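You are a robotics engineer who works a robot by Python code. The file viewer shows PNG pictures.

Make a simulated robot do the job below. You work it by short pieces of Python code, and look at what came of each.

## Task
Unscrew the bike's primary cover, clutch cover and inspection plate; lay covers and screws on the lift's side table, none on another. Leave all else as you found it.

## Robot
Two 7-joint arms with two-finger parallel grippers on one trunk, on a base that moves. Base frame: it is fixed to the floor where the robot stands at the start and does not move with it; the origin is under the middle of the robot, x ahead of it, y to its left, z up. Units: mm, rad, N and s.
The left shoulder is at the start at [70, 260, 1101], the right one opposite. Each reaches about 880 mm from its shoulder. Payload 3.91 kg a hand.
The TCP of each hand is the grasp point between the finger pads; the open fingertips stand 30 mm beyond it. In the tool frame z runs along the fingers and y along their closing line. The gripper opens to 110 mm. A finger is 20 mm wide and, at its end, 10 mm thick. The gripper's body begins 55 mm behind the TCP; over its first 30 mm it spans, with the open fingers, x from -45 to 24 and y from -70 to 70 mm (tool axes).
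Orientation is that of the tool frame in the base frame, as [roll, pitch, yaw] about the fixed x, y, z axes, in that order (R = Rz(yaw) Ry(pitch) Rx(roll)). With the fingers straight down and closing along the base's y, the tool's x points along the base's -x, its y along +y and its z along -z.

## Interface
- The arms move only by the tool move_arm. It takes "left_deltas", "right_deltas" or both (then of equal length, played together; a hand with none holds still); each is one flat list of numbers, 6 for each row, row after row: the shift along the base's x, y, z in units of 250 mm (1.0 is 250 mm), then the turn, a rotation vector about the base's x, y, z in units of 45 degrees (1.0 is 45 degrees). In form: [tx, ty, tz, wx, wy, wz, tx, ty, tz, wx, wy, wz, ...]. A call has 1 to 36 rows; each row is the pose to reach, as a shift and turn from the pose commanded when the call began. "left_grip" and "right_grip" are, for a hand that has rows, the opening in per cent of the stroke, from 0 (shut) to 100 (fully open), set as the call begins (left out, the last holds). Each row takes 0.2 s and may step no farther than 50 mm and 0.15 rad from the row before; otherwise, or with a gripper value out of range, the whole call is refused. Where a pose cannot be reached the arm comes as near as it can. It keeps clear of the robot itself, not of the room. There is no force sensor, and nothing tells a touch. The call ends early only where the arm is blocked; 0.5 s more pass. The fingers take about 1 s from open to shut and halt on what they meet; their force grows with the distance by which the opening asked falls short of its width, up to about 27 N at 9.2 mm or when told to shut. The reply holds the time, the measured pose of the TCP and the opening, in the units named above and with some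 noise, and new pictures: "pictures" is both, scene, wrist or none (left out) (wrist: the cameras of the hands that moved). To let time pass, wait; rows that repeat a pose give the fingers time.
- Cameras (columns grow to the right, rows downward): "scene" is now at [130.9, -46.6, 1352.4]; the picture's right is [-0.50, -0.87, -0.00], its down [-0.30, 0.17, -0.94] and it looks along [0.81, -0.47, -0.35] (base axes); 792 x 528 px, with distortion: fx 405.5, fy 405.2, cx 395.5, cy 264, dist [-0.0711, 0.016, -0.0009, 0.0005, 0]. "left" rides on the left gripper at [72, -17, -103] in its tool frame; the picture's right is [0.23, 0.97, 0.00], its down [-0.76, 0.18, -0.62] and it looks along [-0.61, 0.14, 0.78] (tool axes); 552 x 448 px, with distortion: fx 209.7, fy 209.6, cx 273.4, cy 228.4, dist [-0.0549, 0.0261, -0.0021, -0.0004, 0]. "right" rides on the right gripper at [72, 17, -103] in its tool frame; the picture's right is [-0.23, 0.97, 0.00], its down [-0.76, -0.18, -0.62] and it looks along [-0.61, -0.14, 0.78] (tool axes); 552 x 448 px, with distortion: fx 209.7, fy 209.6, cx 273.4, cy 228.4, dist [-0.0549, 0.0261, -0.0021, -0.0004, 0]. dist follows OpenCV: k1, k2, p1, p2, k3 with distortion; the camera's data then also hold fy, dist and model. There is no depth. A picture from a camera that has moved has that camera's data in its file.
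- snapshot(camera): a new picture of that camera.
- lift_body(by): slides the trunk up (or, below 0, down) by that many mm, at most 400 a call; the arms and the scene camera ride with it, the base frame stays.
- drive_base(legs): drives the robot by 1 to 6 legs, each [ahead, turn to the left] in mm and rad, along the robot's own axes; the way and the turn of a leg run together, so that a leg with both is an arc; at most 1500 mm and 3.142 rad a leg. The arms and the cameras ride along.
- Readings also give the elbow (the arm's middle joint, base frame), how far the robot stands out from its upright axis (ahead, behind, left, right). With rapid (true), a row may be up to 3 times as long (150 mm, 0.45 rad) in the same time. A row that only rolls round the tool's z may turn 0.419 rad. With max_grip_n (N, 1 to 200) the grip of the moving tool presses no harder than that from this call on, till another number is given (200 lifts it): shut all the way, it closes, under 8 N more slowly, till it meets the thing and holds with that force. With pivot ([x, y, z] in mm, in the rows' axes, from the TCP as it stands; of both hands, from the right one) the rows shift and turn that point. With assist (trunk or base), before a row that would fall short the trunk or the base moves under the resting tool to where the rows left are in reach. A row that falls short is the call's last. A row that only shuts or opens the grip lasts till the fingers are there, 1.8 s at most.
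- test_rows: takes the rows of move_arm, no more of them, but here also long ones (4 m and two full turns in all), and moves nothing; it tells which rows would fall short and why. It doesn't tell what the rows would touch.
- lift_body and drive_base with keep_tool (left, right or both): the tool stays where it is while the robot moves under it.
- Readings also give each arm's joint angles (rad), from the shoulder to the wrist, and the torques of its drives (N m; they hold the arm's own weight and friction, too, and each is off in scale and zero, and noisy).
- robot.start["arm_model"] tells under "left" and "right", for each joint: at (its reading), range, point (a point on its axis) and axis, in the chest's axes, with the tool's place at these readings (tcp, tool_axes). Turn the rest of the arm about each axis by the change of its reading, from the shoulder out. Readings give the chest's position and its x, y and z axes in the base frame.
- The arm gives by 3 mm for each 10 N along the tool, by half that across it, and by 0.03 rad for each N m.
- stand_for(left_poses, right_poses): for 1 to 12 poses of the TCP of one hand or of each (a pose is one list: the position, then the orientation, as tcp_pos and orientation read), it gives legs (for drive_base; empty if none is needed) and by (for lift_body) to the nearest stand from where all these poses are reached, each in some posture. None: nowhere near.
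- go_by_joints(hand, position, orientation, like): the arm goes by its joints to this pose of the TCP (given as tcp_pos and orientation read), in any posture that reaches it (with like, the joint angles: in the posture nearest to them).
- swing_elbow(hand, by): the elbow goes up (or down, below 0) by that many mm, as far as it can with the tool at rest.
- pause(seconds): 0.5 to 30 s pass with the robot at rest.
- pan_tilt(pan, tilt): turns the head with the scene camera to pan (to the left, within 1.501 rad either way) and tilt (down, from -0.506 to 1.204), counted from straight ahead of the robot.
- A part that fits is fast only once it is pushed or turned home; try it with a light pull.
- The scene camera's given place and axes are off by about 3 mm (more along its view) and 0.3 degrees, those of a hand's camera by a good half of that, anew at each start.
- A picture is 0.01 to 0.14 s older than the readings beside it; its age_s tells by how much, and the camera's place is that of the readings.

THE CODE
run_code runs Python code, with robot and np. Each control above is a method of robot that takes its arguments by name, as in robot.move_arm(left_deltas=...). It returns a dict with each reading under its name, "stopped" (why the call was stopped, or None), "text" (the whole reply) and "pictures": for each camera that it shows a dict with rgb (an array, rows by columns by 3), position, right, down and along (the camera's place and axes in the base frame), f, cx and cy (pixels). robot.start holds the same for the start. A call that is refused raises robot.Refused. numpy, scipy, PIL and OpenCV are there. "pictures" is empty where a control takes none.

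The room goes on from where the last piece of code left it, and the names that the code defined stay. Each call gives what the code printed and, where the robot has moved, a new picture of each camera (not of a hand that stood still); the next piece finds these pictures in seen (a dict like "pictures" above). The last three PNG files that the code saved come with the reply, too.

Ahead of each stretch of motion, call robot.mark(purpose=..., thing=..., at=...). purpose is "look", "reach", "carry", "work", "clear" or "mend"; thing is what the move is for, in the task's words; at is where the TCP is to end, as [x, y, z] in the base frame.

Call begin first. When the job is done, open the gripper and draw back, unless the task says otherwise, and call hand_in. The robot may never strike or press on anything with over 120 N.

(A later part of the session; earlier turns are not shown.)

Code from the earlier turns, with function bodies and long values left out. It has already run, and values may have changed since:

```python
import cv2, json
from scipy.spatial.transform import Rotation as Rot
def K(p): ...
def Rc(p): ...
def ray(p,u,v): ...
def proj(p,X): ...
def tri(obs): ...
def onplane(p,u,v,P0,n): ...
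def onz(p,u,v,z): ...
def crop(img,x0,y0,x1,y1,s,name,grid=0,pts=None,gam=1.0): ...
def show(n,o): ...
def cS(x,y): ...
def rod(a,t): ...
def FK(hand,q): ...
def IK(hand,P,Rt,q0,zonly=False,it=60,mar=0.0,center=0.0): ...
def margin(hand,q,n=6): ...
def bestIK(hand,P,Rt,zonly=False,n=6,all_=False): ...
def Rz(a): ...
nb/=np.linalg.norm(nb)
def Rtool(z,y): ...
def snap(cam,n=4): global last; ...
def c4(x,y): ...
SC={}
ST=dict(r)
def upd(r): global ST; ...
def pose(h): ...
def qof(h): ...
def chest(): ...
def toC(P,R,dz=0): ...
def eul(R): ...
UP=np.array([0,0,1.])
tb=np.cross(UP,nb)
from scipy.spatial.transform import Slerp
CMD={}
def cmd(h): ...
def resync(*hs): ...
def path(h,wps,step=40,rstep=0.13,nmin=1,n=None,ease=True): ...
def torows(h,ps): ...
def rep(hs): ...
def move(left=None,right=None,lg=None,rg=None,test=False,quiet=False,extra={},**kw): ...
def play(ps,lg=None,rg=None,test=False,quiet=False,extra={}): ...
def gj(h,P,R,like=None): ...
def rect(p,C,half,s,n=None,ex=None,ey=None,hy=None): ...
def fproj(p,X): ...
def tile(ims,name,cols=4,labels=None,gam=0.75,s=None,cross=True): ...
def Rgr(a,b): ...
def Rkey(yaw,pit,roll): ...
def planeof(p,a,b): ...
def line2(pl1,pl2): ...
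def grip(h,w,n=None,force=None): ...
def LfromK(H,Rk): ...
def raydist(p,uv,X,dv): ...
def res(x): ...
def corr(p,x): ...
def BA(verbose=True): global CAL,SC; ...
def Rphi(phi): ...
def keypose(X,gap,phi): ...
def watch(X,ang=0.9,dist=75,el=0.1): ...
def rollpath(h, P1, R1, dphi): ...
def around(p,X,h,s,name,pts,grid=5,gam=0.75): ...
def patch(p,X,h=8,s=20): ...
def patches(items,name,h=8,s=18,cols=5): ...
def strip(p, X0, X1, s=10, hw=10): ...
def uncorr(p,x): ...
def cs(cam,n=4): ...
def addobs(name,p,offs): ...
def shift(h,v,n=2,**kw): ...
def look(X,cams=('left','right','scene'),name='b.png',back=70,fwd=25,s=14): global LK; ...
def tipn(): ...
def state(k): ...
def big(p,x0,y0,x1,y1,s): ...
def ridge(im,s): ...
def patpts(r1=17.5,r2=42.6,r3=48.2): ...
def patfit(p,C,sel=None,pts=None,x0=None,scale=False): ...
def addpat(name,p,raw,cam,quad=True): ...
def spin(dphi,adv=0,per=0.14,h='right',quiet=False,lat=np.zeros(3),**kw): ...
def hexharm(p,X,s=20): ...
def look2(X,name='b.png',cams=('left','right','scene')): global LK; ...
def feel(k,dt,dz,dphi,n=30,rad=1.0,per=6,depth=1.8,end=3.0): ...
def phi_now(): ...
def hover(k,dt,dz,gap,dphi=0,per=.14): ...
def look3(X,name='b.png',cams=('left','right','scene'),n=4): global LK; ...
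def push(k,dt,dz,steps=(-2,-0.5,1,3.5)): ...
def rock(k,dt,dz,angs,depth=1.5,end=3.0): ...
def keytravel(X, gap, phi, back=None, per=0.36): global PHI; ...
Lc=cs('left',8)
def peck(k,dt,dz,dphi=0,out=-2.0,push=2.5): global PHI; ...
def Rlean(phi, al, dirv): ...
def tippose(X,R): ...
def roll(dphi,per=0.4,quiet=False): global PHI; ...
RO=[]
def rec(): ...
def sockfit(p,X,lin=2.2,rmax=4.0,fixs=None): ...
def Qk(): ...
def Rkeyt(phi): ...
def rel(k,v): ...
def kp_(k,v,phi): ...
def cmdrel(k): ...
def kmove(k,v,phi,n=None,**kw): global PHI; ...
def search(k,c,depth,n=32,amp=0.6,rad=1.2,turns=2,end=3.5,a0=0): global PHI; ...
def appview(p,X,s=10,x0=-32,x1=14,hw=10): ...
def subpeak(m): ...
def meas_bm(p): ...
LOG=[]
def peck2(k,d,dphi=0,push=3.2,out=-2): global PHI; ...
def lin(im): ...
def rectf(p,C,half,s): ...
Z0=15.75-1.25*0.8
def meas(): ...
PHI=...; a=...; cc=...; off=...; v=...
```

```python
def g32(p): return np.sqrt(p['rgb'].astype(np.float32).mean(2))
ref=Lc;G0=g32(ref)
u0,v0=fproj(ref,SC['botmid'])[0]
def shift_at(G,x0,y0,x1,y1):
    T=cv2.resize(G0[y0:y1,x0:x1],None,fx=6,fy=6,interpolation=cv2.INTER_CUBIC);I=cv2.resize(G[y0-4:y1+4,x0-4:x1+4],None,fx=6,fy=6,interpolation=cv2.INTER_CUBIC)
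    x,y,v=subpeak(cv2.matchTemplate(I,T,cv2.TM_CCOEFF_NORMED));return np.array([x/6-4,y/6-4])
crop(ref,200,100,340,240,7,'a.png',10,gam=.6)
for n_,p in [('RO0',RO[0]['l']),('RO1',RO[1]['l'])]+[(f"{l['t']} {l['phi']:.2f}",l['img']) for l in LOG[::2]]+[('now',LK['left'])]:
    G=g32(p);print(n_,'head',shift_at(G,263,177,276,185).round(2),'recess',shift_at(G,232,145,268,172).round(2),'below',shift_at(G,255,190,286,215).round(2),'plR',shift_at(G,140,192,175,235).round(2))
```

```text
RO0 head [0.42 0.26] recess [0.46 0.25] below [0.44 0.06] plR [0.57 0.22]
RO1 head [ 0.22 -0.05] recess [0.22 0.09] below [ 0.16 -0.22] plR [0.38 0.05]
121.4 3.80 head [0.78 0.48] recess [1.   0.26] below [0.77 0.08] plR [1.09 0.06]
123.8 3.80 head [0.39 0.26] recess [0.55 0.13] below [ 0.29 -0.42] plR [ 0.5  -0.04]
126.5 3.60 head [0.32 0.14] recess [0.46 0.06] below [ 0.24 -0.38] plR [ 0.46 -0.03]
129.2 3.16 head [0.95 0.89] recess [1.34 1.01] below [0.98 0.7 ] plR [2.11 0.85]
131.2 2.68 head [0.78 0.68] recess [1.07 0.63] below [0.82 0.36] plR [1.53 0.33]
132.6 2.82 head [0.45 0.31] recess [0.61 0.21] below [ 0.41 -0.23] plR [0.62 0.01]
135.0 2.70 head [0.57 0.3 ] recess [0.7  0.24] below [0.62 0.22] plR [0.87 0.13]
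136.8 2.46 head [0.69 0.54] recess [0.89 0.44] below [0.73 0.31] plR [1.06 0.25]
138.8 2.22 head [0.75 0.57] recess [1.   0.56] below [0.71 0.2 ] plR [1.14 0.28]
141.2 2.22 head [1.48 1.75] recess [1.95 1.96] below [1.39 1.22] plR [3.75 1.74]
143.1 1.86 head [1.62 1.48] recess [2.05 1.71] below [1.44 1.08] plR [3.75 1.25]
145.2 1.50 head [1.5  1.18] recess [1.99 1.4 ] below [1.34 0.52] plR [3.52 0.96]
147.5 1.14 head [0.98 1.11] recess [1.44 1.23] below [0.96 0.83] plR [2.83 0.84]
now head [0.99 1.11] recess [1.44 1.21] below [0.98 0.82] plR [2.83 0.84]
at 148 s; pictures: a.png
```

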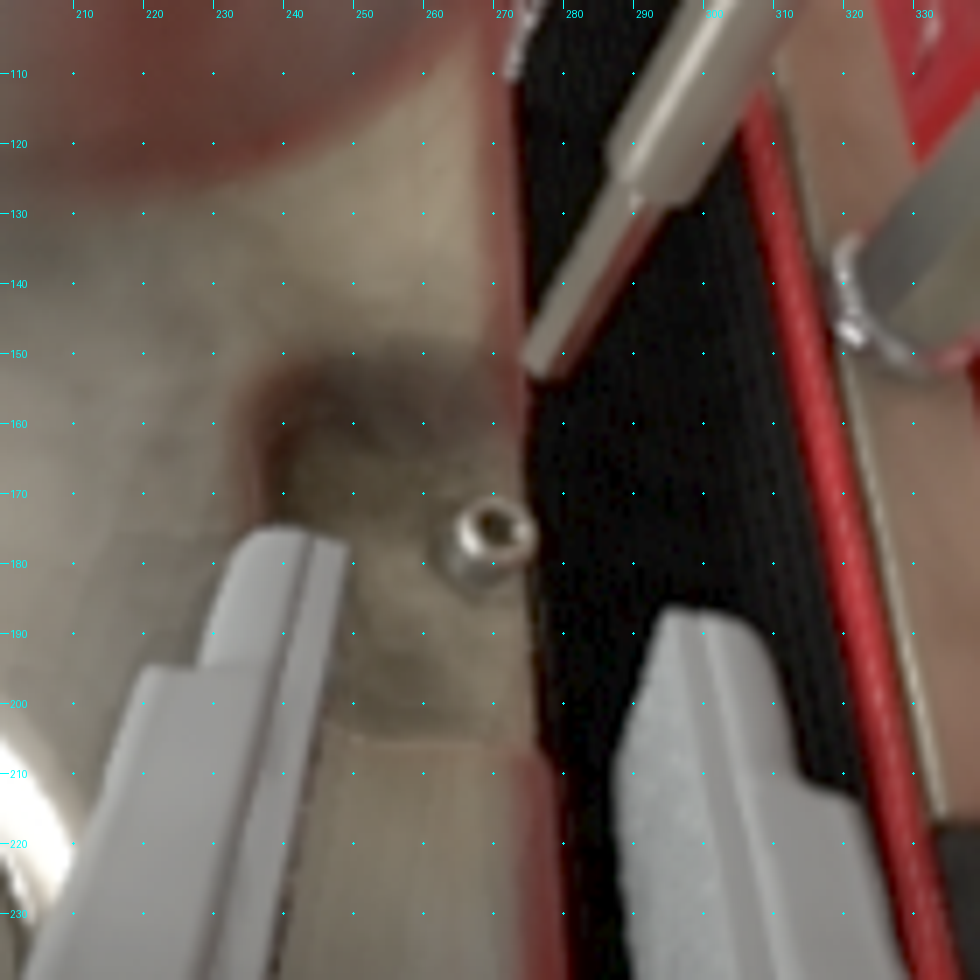

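```python
robot.mark(purpose="work",thing="primary cover screw (lower middle): unscrew",at=cmd('right')[0].tolist())
for i in range(3):
    v=cmdrel('botmid')+np.r_[0,-np.clip(off,-.6,.6)*0.7];play({'right':[kp_('botmid',v,PHI-0.14*j) for j in(1,2,3,4)]},quiet=True);PHI-=0.56
    a,cc,off=meas();G=g32(LOG[-1]['img']);print(qof('right')[6],'head',shift_at(G,263,177,276,185).round(2),'recess',shift_at(G,232,145,268,172).round(2),'below',shift_at(G,255,190,286,215).round(2))
    if abs(ST['right_joint torques'][6])>0.2 or abs(a)>1.6: break
look3(SC['botmid']);print(ST['right_elbow'])
```

```text
phi 0.58 across -0.21 along -0.76 off t -0.74 z -0.27 cmd [ 9.5  3.7 -2. ] read [ 2.2  5.8 -1.8] j4 -1.93 j7 0.03 w 15.9
-1.573 head [1.62 1.42] recess [2.11 1.71] below [1.47 0.93]
phi 0.02 across -0.05 along -0.63 off t -0.54 z -0.32 cmd [ 9.5  4.1 -1.8] read [ 2.9  8.  -1.5] j4 -3.16 j7 0.03 w 15.9
-2.063 head [1.26 1.05] recess [1.83 1.39] below [1.2  0.78]
phi -0.54 across -0.18 along 0.14 off t 0.01 z 0.23 cmd [ 9.5  4.5 -1.5] read [ 3.4  7.3 -2.6] j4 -3.02 j7 -0.02 w 15.9
-2.534 head [1.32 0.99] recess [1.76 1.05] below [1.27 0.76]
[377.9, -778.8, 1048.9]
at 151 s; pictures: scene, right, b.png
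```

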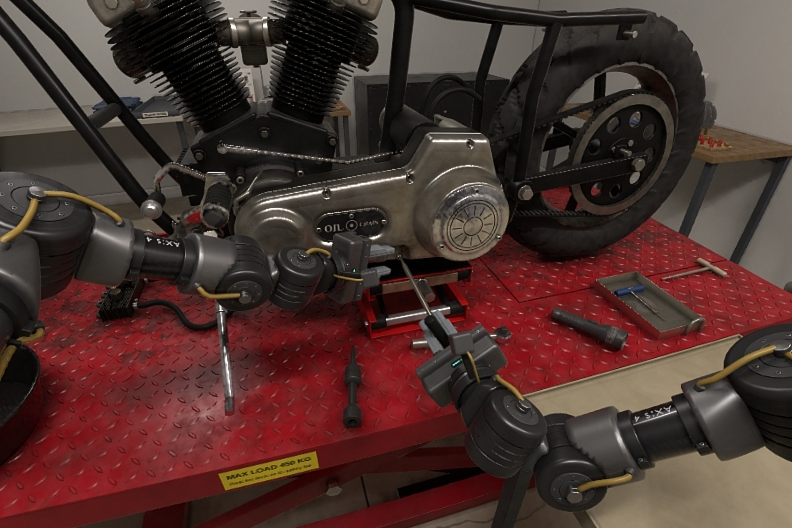

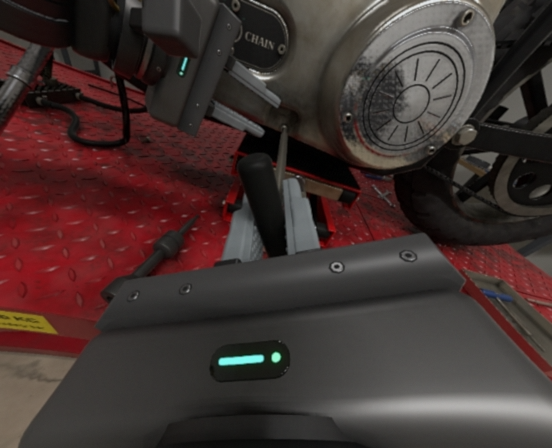

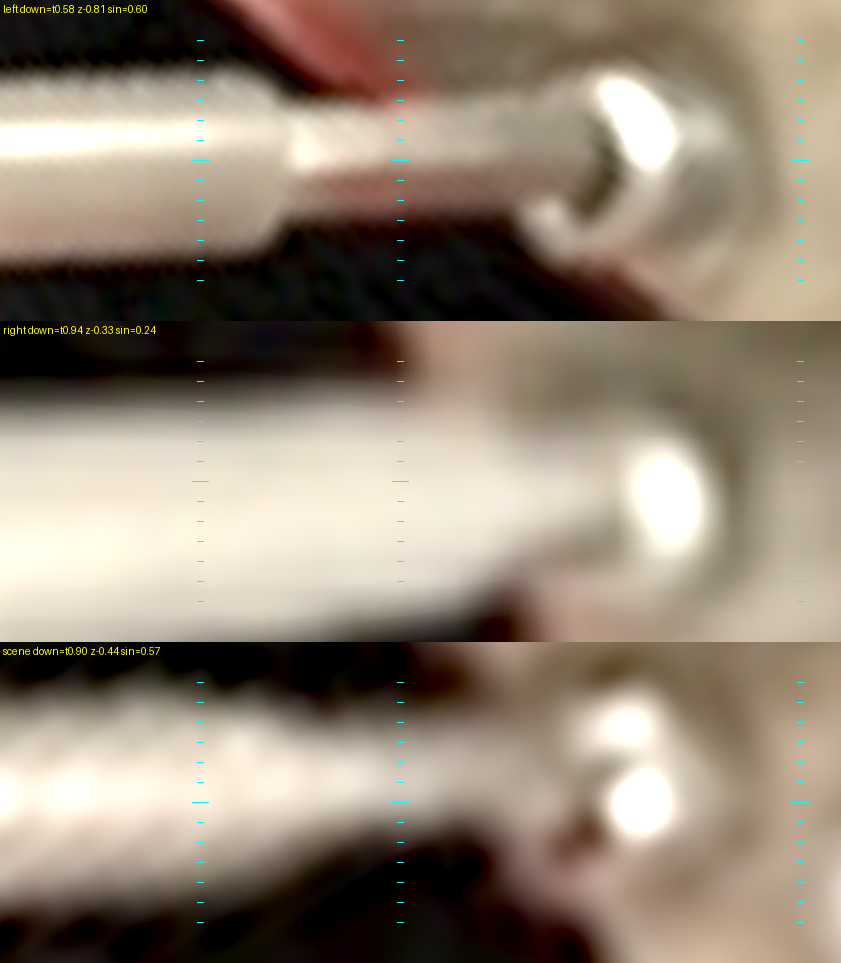

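```python
from PIL import Image
S_={c:cs(c,6) for c in ['scene','left','right']}
print(type(S_['scene']), S_['scene'].keys())
Image.fromarray(np.clip(S_['scene']['rgb'],0,255).astype(np.uint8)).resize((1584,1056),Image.LANCZOS).save('a.png')
Image.fromarray(np.clip(S_['left']['rgb'],0,255).astype(np.uint8)).resize((1104,896),Image.LANCZOS).save('b.png')
Image.fromarray(np.clip(S_['right']['rgb'],0,255).astype(np.uint8)).resize((1104,896),Image.LANCZOS).save('c.png')
print(ST.keys())
print({k:v for k,v in ST.items() if k not in('pictures','text')})
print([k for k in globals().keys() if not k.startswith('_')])
```

```text
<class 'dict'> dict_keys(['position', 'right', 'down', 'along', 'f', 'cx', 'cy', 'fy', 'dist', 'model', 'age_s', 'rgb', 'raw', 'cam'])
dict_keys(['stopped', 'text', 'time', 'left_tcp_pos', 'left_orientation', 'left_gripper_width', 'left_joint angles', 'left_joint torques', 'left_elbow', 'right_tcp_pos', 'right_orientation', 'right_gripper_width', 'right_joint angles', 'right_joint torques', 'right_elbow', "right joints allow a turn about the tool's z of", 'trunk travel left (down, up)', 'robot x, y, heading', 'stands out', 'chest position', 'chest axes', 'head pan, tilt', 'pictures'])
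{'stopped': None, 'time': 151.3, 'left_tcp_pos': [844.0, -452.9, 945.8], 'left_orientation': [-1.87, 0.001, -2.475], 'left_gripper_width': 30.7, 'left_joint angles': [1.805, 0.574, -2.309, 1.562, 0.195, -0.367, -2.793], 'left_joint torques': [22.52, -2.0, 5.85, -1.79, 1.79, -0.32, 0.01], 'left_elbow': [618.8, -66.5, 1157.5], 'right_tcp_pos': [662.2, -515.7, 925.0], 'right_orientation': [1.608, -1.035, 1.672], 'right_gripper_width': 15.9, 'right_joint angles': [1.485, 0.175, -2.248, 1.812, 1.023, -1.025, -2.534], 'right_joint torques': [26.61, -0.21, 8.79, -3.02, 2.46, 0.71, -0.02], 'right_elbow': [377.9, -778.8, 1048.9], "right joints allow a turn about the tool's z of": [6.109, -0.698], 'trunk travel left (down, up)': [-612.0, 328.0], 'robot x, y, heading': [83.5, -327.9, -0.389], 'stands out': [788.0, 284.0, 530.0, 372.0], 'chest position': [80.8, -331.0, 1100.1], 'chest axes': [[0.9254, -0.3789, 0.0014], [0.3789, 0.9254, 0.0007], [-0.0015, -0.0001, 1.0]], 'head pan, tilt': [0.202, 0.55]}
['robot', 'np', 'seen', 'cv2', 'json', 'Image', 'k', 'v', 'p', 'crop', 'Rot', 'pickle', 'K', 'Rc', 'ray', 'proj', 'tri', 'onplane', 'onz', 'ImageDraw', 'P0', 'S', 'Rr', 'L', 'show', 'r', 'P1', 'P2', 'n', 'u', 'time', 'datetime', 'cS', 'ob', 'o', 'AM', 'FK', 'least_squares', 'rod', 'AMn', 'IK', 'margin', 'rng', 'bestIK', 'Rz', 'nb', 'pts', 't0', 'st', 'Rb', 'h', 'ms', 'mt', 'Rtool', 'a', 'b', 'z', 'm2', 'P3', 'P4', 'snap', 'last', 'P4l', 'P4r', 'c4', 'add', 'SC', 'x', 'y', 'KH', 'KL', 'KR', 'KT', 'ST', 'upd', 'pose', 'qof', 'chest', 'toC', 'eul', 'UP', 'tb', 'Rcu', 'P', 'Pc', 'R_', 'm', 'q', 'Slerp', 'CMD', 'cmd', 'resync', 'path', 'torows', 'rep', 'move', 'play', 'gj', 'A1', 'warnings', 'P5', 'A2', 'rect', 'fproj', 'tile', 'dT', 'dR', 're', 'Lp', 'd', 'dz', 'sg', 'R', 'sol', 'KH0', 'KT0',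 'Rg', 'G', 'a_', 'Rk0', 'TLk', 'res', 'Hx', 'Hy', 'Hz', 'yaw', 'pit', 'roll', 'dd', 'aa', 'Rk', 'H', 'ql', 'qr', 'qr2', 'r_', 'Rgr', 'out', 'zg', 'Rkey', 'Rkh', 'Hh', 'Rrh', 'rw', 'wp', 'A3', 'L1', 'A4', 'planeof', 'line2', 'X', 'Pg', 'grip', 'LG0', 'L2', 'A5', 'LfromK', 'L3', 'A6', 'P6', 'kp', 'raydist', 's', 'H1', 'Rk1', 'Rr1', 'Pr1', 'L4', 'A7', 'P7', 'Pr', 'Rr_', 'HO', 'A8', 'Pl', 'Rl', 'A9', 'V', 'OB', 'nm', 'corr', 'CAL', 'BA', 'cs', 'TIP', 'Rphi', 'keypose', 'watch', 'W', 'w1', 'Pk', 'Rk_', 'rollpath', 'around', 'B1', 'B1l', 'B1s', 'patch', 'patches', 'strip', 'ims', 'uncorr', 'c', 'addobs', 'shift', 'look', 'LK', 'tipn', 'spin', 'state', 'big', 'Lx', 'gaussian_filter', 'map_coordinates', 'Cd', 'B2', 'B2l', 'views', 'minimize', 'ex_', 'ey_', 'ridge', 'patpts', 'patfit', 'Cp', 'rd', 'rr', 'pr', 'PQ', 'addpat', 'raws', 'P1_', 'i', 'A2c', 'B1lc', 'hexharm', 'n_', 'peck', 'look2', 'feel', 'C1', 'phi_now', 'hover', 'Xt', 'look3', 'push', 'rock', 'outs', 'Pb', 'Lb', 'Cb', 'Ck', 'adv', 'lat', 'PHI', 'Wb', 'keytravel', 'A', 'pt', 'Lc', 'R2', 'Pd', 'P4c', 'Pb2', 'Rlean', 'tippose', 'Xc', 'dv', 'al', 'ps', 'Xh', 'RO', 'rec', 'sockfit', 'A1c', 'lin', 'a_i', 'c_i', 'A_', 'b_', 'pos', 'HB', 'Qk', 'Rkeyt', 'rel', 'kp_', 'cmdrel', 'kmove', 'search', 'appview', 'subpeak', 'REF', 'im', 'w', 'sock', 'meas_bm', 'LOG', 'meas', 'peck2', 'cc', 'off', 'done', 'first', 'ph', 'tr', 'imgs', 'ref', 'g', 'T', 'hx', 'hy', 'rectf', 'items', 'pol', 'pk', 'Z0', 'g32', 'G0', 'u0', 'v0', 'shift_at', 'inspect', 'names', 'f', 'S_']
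at 151 s; pictures: a.png, b.png, c.png
```

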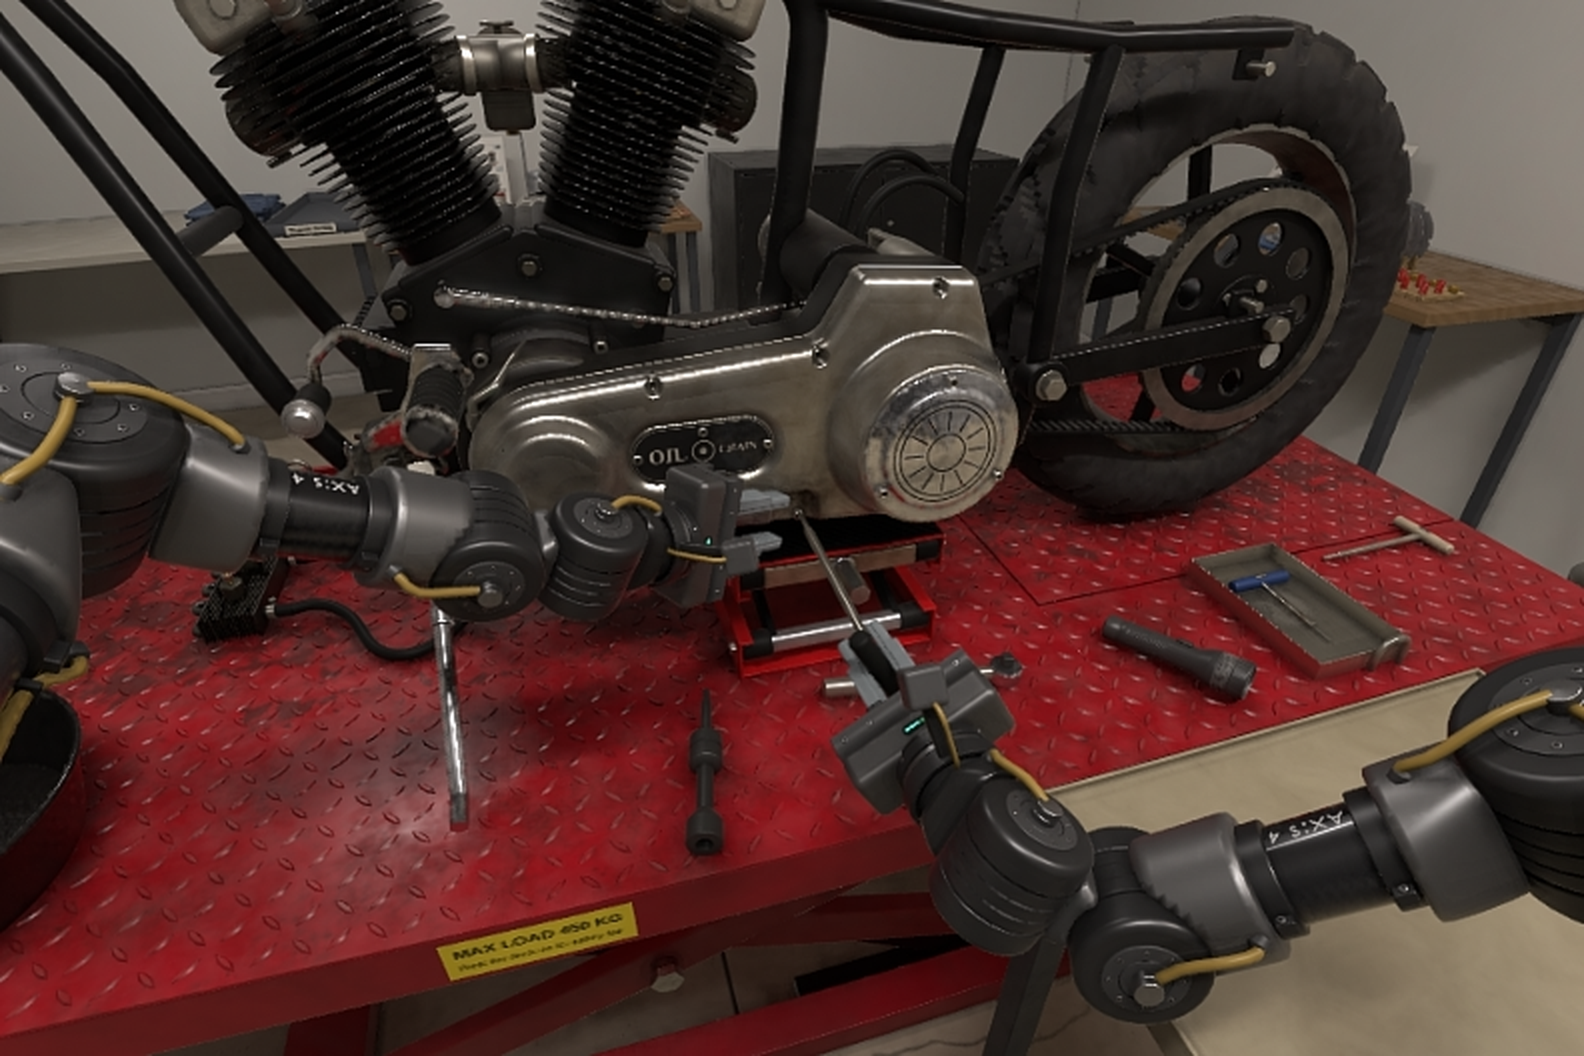

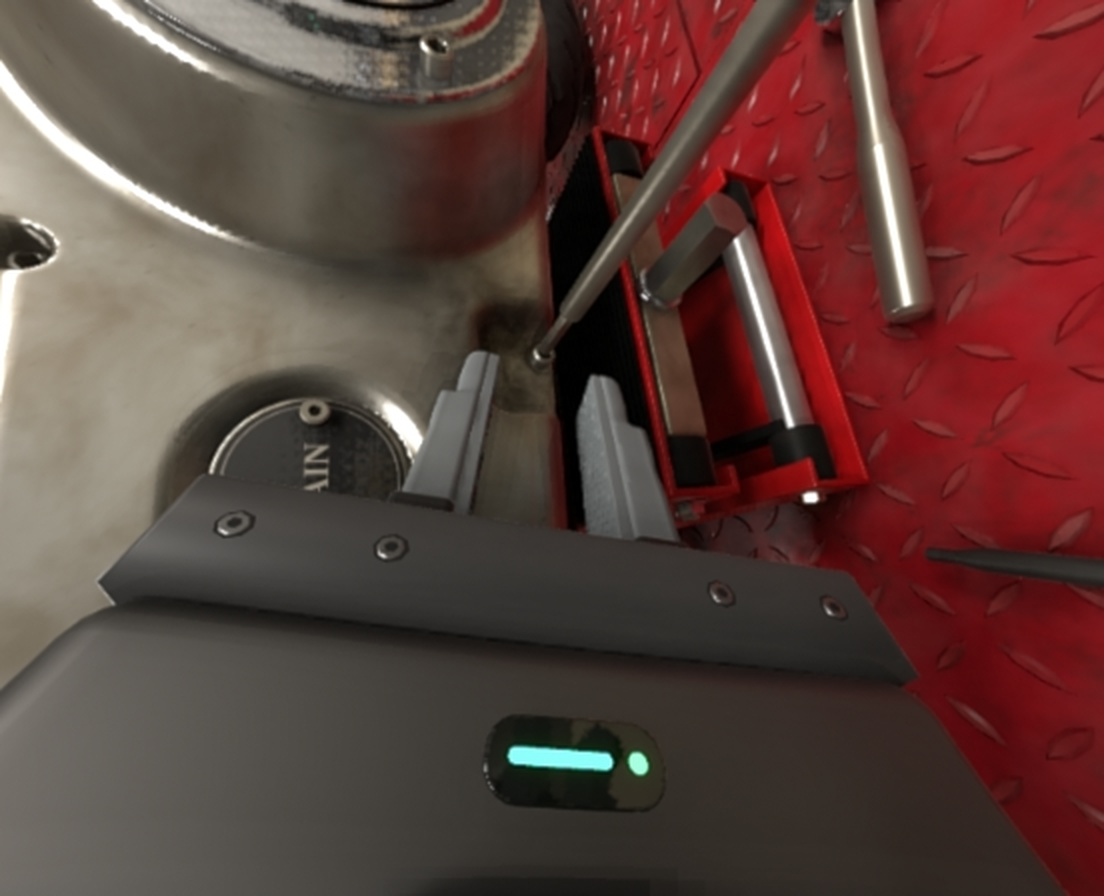

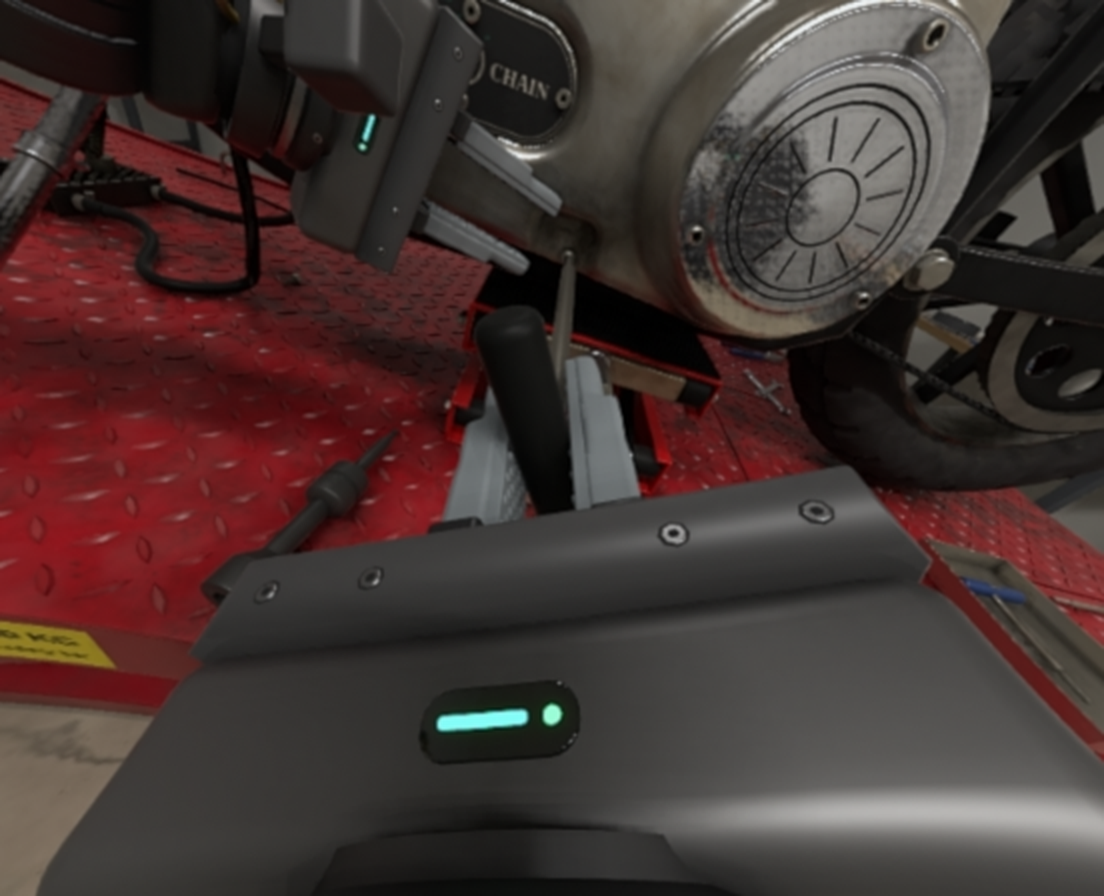

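```python
CAML=np.array([72,-17,-103.]); CAMR=np.array([72,17,-103.])
def closeview(X,th=np.radians(47),hc=56,al=np.radians(4),side=tb,cam=CAML):
    z=nb*np.cos(th)-side*np.sin(th); x=nb*np.sin(th)+side*np.cos(th); y=np.cross(z,x)
    R=np.c_[x,y,z]; v=z*np.cos(al)+x*np.sin(al)
    C=X-v*hc/(v@nb)
    return C-R@cam,R
def handpts(w=30):
    pts=[]
    for sx in(-10,10):
        for sy in(-1,1):
            for zz in(30,0,-30,-55):
                pts+= [[sx,sy*(w/2),zz],[sx,sy*(w/2+(10 if zz>0 else 18)),zz]]
    for x in(-45,24):
        for y in(-70,-35,0,35,70):
            for zz in(-55,-85): pts.append([x,y,zz])
    for x in(55,97):
        for y in(-42,8,42):
            for zz in(-88,-135): pts.append([x,y,zz])
    for a in np.arange(8)*np.pi/4:
        for zz in(-120,-170,-220): pts.append([50*np.cos(a),50*np.sin(a),zz])
    return np.array(pts,float)
print(pose('left'),pose('right'))
for k in ['plL','botfront','topmid','dL']:
    P,R=closeview(SC[k])
    W=handpts()@R.T+P
    print(k,P.round(),'max n',(W@nb).max().round(1),'screw n',(SC[k]@nb).round(1), 'footpeg dist',np.linalg.norm(W-[776,-216,1096],axis=1).min().round())
    Pc,Rc_=toC(P,R)
    print(IK('left',Pc,Rc_,np.array([1.8,0.57,-2.3,1.56,0.2,-0.37,0.35])))
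print(CMD)
```

```text
(array([ 844. , -452.9,  945.8]), array([[-0.786, -0.182,  0.591],
       [-0.618,  0.232, -0.751],
       [-0.001, -0.956, -0.295]])) (array([ 662.2, -515.7,  925. ]), array([[-0.052,  0.124,  0.991],
       [ 0.508, -0.851,  0.133],
       [ 0.86 ,  0.51 , -0.019]]))
plL [ 829. -429. 1029.] max n 811.5 screw n 822.1 footpeg dist 59.0
[ 1.818  0.655 -2.276  1.76   0.49  -0.724  0.128]
botfront [ 836. -427.  954.] max n 818.0 screw n 828.7 footpeg dist 113.0
[ 1.648  0.611 -2.318  1.649  0.693 -0.684  0.019]
topmid [ 838. -448. 1094.] max n 818.8 screw n 829.4 footpeg dist 75.0
[ 1.948  0.621 -2.219  1.725  0.252 -0.7    0.316]
dL [ 795. -643.  993.] max n 756.7 screw n 767.4 footpeg dist 272.0
[ 1.667  0.127 -2.148  1.319  0.256 -0.859  0.355]
{'left': None, 'right': (array([ 668.434, -516.885,  925.548]), array([[-0.051,  0.118,  0.992],
       [ 0.512, -0.85 ,  0.128],
       [ 0.858,  0.514, -0.017]]))}
at 151 s; pictures: none, as the robot has not moved
```

```python
import dis,io,contextlib
def brief(f):
    s=io.StringIO()
    with contextlib.redirect_stdout(s): dis.dis(f)
    out=[]
    for ins in dis.get_instructions(f):
        if ins.opname in('RESUME','PUSH_NULL','PRECALL','CACHE','COPY','POP_TOP','NOP','KW_NAMES'): continue
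        a=ins.argrepr if len(ins.argrepr)<30 else '<..>'
        op=ins.opname
        if op.startswith('LOAD'): out.append(a.replace('NULL + ','').replace('NULL|self + ','.').replace(' + NULL|self','').replace(' + NULL',''))
        elif op.startswith('STORE'): out.append('->'+a+';')
        elif op.startswith('CALL'): out.append('()')
        else: out.append(op.lower()[:10]+(':'+a if a and not a.startswith('to ') else ''))
    print(f.__name__,':',' '.join(out),'\n')
for f in [move,play,path,torows,rep,cmd,resync,upd,grip,cs,snap,gj]: brief(f)
```

```text
move : 'left' left build_tupl 'right' right build_tupl build_tupl get_iter h x swap build_map swap get_iter for_iter unpack_seq ->h, x; x pop_jump_i jump_backw h, x map_add jump_backw end_for ->w; ->h; ->x; w items () get_iter h x swap build_map swap get_iter for_iter unpack_seq ->h, x; h path h, x build_tupl build_map kw dict_merge () map_add jump_backw end_for ->ps; ->h; ->x; max <..> make_funct ps values () get_iter () () ->N; dict kw () ->k2, N; k2 'n' ->; w items () get_iter h x swap build_map swap get_iter for_iter unpack_seq ->h, x; h path h, x build_tupl build_map k2 dict_merge () map_add jump_backw end_for ->ps; ->h; ->x; play ps, lg rg, test quiet, extra () return_val swap swap ->x; ->h; reraise swap swap ->x; ->h; reraise swap swap ->x; ->h; reraise 

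play : ps items () get_iter h x swap build_map swap get_iter for_iter unpack_seq ->h, x; h '_deltas' binary_op:+ torows h, x () map_add jump_backw end_for ->a; ->h; ->x; test to_bool pop_jump_i robot test_rows () build_map a dict_merge () ->r; print r 'text' binary_sub () r return_val lg pop_jump_i float np clip lg 1.1 binary_op:/ 0 100 () () a 'left_grip' ->; rg pop_jump_i float np clip rg 1.1 binary_op:/ 0 100 () () a 'right_grip' ->; upd robot move_arm () build_map a dict_merge extra dict_merge () () ->r; ps get_iter for_iter ->h, ps; h binary_sub -1 binary_sub CMD h ->; jump_backw end_for r 'stopped' binary_sub to_bool pop_jump_i print 'STOPPED' r 'stopped' binary_sub () print r 'text' binary_sub None 400 binary_sli () quiet to_bool pop_jump_i r 'stopped' binary_sub to_bool pop_jump_i rep ps () r 'stopped' binary_sub to_bool pop_jump_i resync ps () r return_val swap swap ->x; ->h; reraise 

path : cmd h () unpack_seq ->P, R; P build_list wps get_iter w swap build_list swap get_iter for_iter ->w; np array w 0 binary_sub float () list_appen jump_backw end_for swap ->w; binary_op:+ ->Ps, R; build_list ->Rs; wps get_iter for_iter ->w, Rs; append w 1 binary_sub pop_jump_i w 1 binary_sub jump_forwa Rs -1 binary_sub () jump_backw end_for range len wps () () get_iter i swap build_list swap get_iter for_iter ->i; max np linalg norm Ps, i 1 binary_op:+ binary_sub Ps, i binary_sub binary_op:- () step binary_op:/ Rot from_matrix Rs, i 1 binary_op:+ binary_sub Rs, i binary_sub T binary_op:@ () magnitude () rstep binary_op:/ 1e-06 () list_appen jump_backw end_for ->seg; ->i; np r_ 0 np cumsum seg () build_tupl binary_sub ->s; n to_bool pop_jump_i max nmin int np ceil s -1 binary_sub ease to_bool pop_jump_i 1.12 jump_forwa 1 binary_op:* () () () ->N; np arange 1 N 1 binary_op:+ ()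 N binary_op:/ ->u; ease to_bool pop_jump_i u 0.11 np sin 2 np pi binary_op:* u binary_op:* () binary_op:* 2 np pi binary_op:* binary_op:/ binary_op:- ->u; np clip u s -1 binary_sub binary_op:* 0 s -1 binary_sub () ->u; Slerp s Rot from_matrix Rs () () ->sl; np array Ps () ->Pa; u get_iter x k swap build_list swap get_iter for_iter ->x; np array range 3 () get_iter k swap build_list swap get_iter for_iter ->k; np interp x s Pa None None build_slic k build_tupl binary_sub () list_appen jump_backw end_for swap ->k; () sl x () as_matrix () build_tupl list_appen jump_backw end_for swap ->k; ->x; return_val swap swap ->w; reraise swap swap ->i; reraise swap swap ->k; reraise swap swap ->k; ->x; reraise 

torows : cmd h () unpack_seq ->P, R; build_list ->out; ps get_iter for_iter unpack_seq ->p, r_; out list p, P binary_op:- 250 binary_op:/ () list Rot from_matrix r_, R T binary_op:@ () as_rotvec () np pi 4 binary_op:/ binary_op:/ () binary_op:+ binary_op:+= ->out; jump_backw end_for out get_iter x swap build_list swap get_iter for_iter ->x; float x () list_appen jump_backw end_for swap ->x; return_val swap swap ->x; reraise 

rep : hs get_iter for_iter ->h; pose h () unpack_seq ->p, R; cmd h () ->c; print h 't' ST 'time' binary_sub 'pos' p 'err' p, c 0 binary_sub binary_op:- round 1 () 'rot err' Rot from_matrix R, c 1 binary_sub T binary_op:@ () as_rotvec () round 3 () 'w' ST h '_gripper_width' binary_op:+ binary_sub 'q' qof h () round 2 () () jump_backw end_for return_con:None 

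cmd : pose h () unpack_seq ->p, R; h CMD contains_o pop_jump_i CMD h binary_sub pop_jump_i CMD h binary_sub return_val p, R build_tupl return_val 

resync : hs to_bool pop_jump_i ('left', 'right') get_iter for_iter ->h; None CMD h ->; jump_backw end_for return_con:None 

upd : r ->ST; r return_val 

grip : force pop_jump_i build_map jump_forwa 'max_grip_n' force build_map ->ex; play h cmd h () build_list n to_bool pop_jump_i 1 binary_op:* build_map h 'left' compare_op:bool(==) pop_jump_i w jump_forwa None h 'right' compare_op:bool(==) pop_jump_i w jump_forwa None ex ('lg', 'rg', 'extra') () ->r, r; return_val 

cs : snap cam, n () ->r; corr r CAL cam binary_sub () ->p, r; p 'raw' ->; cam, p 'cam' ->; p return_val 

snap : build_list ->ps; range n () get_iter for_iter ->i; robot snapshot cam ('camera',) () ->r, ps; append r 'pictures' binary_sub cam binary_sub () jump_backw end_for dict ps -1 binary_sub () ->p; np mean ps get_iter q swap build_list swap get_iter for_iter ->q, q; 'rgb' binary_sub astype float () list_appen jump_backw end_for swap ->q; 0 () round () astype np uint8 () p 'rgb' ->; <..> get_iter for_iter ->k; np mean ps get_iter q swap build_list swap get_iter for_iter ->q, q; k binary_sub list_appen jump_backw end_for swap ->q; 0 () p, k ->; jump_backw end_for r ->last; p return_val swap swap ->q; reraise swap swap ->q; reraise 

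gj : dict h, P get_iter x swap build_list swap get_iter for_iter ->x; float x () list_appen jump_backw end_for swap ->x; eul R () <..> () ->a; like pop_jump_i like get_iter x swap build_list swap get_iter for_iter ->x; float x () list_appen jump_backw end_for swap ->x; a 'like' ->; upd robot go_by_joints () build_map a dict_merge () () ->r; np array P float () R build_tupl CMD h ->; r 'stopped' binary_sub to_bool pop_jump_i print 'STOPPED' r 'stopped' binary_sub r 'text' binary_sub None 300 binary_sli () rep h build_list () r return_val swap swap ->x; reraise swap swap ->x; reraise
at 151 s; pictures: none, as the robot has not moved
```

```python
def smooth(h,wps,step=44,rstep=0.135,rnd=0.6,n=None):
    """corner-rounded path through waypoints"""
    P,R=cmd(h); Ps=[P]; Rs=[R]
    for w in wps:
        Ps.append(np.array(w[0],float)); Rs.append(w[1] if w[1] is not None else Rs[-1])
    seg=[max(np.linalg.norm(Ps[i+1]-Ps[i])/step,Rot.from_matrix(Rs[i+1]@Rs[i].T).magnitude()/rstep,1e-4) for i in range(len(wps))]
    s=np.r_[0,np.cumsum(seg)]; N=n or max(2,int(np.ceil(s[-1]*1.08)))
    u=np.arange(1,N+1)/N; u=(u-0.08*np.sin(2*np.pi*u)/(2*np.pi))*s[-1]
    sl=Slerp(s,Rot.from_matrix(Rs)); Pa=np.array(Ps); out=[]
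    for x in u:
        w=min(rnd,x,s[-1]-x); xs=np.clip(x+np.linspace(-w,w,7),0,s[-1])
        out.append((np.array([np.interp(xs,s,Pa[:,k]).mean() for k in range(3)]),sl(xs).mean().as_matrix()))
    out[-1]=(Ps[-1],Rs[-1])
    return out
def go(left=None,right=None,lg=None,rg=None,test=False,quiet=False,extra={},dry=False,**kw):
    w={h:x for h,x in(('left',left),('right',right)) if x}
    ps={h:smooth(h,x,**kw) for h,x in w.items()}
    N=max(len(v) for v in ps.values()); k2=dict(kw); k2['n']=N
    ps={h:smooth(h,x,**k2) for h,x in w.items()}
    if dry: return ps
    if N<=36: return play(ps,lg,rg,test,quiet,extra)
    m=(N+1)//2
    if test: return play({h:v[1::2]+[v[-1]] for h,v in ps.items()},lg,rg,True)
    r=play({h:v[:m] for h,v in ps.items()},lg,rg,False,True,extra)
    if r['stopped']: return r
    return play({h:v[m:] for h,v in ps.items()},None,None,False,quiet,extra)
P0,R0=cmd('left'); P2,R2=closeview(SC['plL'],hc=60)
Rm=Rot.from_matrix([R0@Rz(1.5),R2@Rz(-1.5)]).mean().as_matrix()
wl=[(P0-nb*35+tb*10+UP*10,R0@Rz(0.3)),((P0+P2)/2-nb*55,Rm),(P2-nb*25,R2@Rz(-0.35)),(P2,R2)]
Pr,Rr_=cmd('right'); wr=[(Pr-nb*45,Rr_),(Pr-nb*110-tb*20,Rr_)]
ps=go(left=wl,right=wr,dry=True)
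for (P,R),(Q,S) in zip(ps['left'],ps['right']):
    W=handpts()@R.T+P
    kk=Q+S@np.array([0,14,225.]); sh=np.linspace(Q,kk,10)
    print(P.round(),(W@nb).max().round(),np.linalg.norm(W-[776,-216,1096],axis=1).min().round(),W[:,2].min().round(),np.linalg.norm(W[:,None]-sh[None],axis=2).min().round())
go(left=wl,right=wr,test=True)
```

```text
[ 831. -450.  949.] 809.0 86.0 897.0 30.0
[ 817. -448.  953.] 795.0 92.0 899.0 35.0
[ 808. -446.  957.] 788.0 93.0 902.0 39.0
[ 805. -446.  960.] 787.0 95.0 905.0 41.0
[ 802. -446.  962.] 787.0 99.0 902.0 43.0
[ 800. -446.  965.] 787.0 104.0 898.0 45.0
[ 797. -446.  968.] 786.0 111.0 895.0 46.0
[ 794. -445.  971.] 785.0 116.0 892.0 48.0
[ 791. -445.  975.] 783.0 118.0 892.0 49.0
[ 788. -445.  978.] 781.0 121.0 893.0 51.0
[ 786. -445.  981.] 778.0 123.0 895.0 52.0
[ 783. -445.  984.] 775.0 126.0 899.0 54.0
[ 781. -444.  988.] 773.0 129.0 905.0 55.0
[ 782. -443.  992.] 774.0 129.0 904.0 59.0
[ 784. -441.  996.] 777.0 125.0 904.0 64.0
[ 786. -439. 1001.] 780.0 122.0 906.0 67.0
[ 788. -437. 1005.] 782.0 121.0 910.0 72.0
[ 790. -436. 1009.] 784.0 121.0 915.0 78.0
[ 792. -434. 1014.] 786.0 120.0 921.0 83.0
[ 794. -432. 1018.] 787.0 111.0 929.0 89.0
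[ 796. -431. 1022.] 788.0 99.0 937.0 95.0
[ 798. -429. 1026.] 788.0 85.0 947.0 99.0
[ 802. -428. 1029.] 790.0 74.0 955.0 104.0
[ 809. -427. 1029.] 795.0 64.0 956.0 106.0
[ 817. -426. 1029.] 802.0 58.0 957.0 110.0
[ 825. -425. 1029.] 807.0 55.0 959.0 114.0
left hand would fall short: row 4, 5, 6, 7, 8, 9, 10, 11, 12, 13, 14, 15, 16, 17, 18, 19, 20, 21, 22, 23, 24, 25, 26 (row 4: joint 3, 7 at its end (1 is at the shoulder); short by 5.0 mm and 0.122 rad; another posture of the arm reaches the last pose; with assist the robot looks for a place from which the rows are in reach)
right hand would fall short: row 16, 17, 18, 19, 20, 21, 22, 23, 24, 25, 26 (row 16: joint 5, 7 at its end (1 is at the shoulder); short by 5.0 mm and 0.0 rad; another posture of the arm reaches the last pose; with assist the robot looks for a place from which the rows are in reach)
at 151 s; pictures: scene
```

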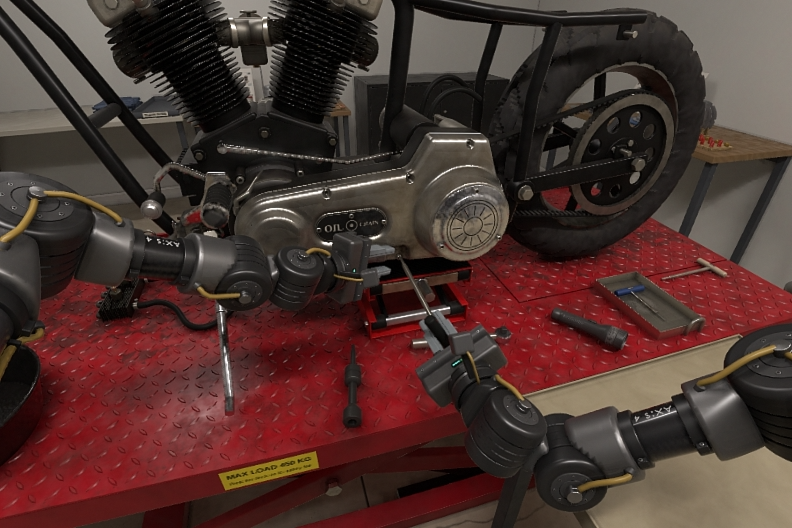

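```python
Rm=Rot.from_matrix([R0@Rz(-1.5),R2@Rz(1.5)]).mean().as_matrix()
wl=[(P0-nb*35+tb*5+UP*10,R0@Rz(-0.3)),((P0+P2)/2-nb*55-UP*10,Rm),(P2-nb*25-UP*15,R2@Rz(0.35)),(P2,R2)]
wr=[(Pr-nb*30,Rr_),(Pr-nb*90-tb*20,Rr_@Rz(0.55))]
ps=go(left=wl,right=wr,dry=True)
for (P,R),(Q,S) in list(zip(ps['left'],ps['right']))[::2]:
    W=handpts()@R.T+P
    kk=Q+S@np.array([0,14,225.]); sh=np.linspace(Q,kk,10)
    print(P.round(),(W@nb).max().round(),np.linalg.norm(W-[776,-216,1096],axis=1).min().round(),W[:,2].min().round(),np.linalg.norm(W[:,None]-sh[None],axis=2).min().round())
r=go(left=wl,right=wr,test=True)
```

```text
[ 831. -452.  950.] 813.0 84.0 895.0 26.0
[ 808. -451.  956.] 796.0 93.0 895.0 29.0
[ 803. -450.  960.] 795.0 102.0 894.0 30.0
[ 797. -449.  964.] 791.0 106.0 898.0 35.0
[ 791. -447.  969.] 783.0 113.0 907.0 39.0
[ 786. -446.  973.] 777.0 126.0 921.0 44.0
[ 781. -444.  978.] 773.0 122.0 941.0 53.0
[ 784. -441.  985.] 777.0 95.0 930.0 67.0
[ 788. -437.  993.] 781.0 78.0 924.0 82.0
[ 792. -434. 1000.] 785.0 74.0 922.0 92.0
[ 796. -431. 1008.] 787.0 76.0 925.0 97.0
[ 802. -428. 1015.] 790.0 69.0 934.0 103.0
[ 817. -426. 1024.] 801.0 55.0 950.0 113.0
left hand would fall short: row 26 (row 26: joint 3, 7 at its end (1 is at the shoulder); short by 4.0 mm and 2.618 rad; another posture of the arm reaches the last pose; with assist the robot looks for a place from which the rows are in reach)
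at 151 s; pictures: scene
```

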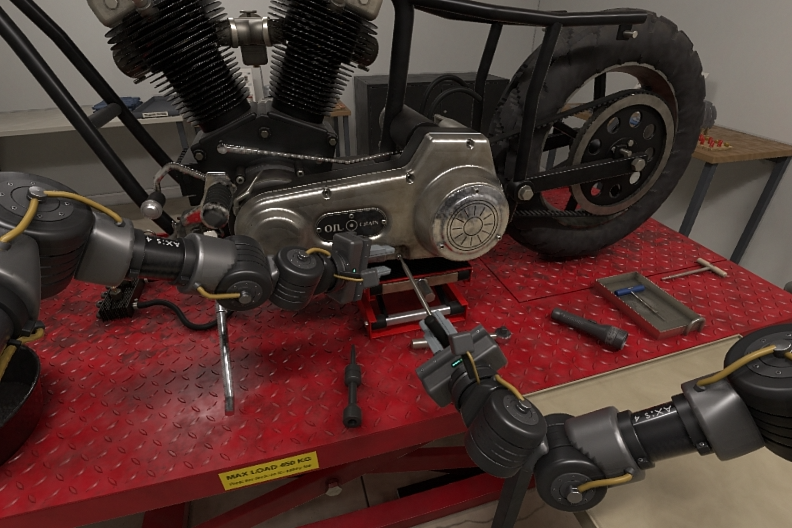

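```python
def torows(h,ps):
    P,R=cmd(h); out=[]; prev=np.zeros(3)
    for p,r_ in ps:
        rv=Rot.from_matrix(r_@R.T).as_rotvec(); a=np.linalg.norm(rv)
        if a>1e-6:
            c=[rv*(1+2*np.pi*k/a) for k in(-1,0,1)]
            rv=min(c,key=lambda x:np.linalg.norm(x-prev))
        prev=rv
        out+=list((p-P)/250)+list(rv/(np.pi/4))
    return [float(x) for x in out]
r=go(left=wl,right=wr,test=True)
if 'fall short' not in r['text']:
    robot.mark(purpose='look',thing='screw sockets of the inspection plate',at=[float(x) for x in P2])
    go(left=wl,right=wr)
    CL1=cs('left',10)
    print(fproj(CL1,SC['plL']))
    Image.fromarray(CL1['rgb']).resize((1104,896),Image.LANCZOS).save('a.png')
    u,v=np.ravel(fproj(CL1,SC['plL']))[:2]
    Image.fromarray(CL1['rgb']).crop((int(u)-40,int(v)-35,int(u)+40,int(v)+35)).resize((960,840),Image.BICUBIC).save('b.png')
```

```text
every row is in reach
left t 156.9 pos [ 826.1 -425.6 1028.7] err [ 1.2 -0.3 -0.5] rot err [-0.006  0.003  0.   ] w 30.7 q [ 1.37  0.77 -1.54  1.79  0.22 -0.66 -0.21]
right t 156.9 pos [ 580.2 -543.4  925.6] err [-0.6  2.1  0.1] rot err [ 0.    -0.003  0.005] w 15.9 q [ 1.1   0.38 -1.9   2.13  1.23 -0.88 -2.7 ]
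[[268.172  36.785]]
at 157 s; pictures: scene, right, left, a.png, b.png
```

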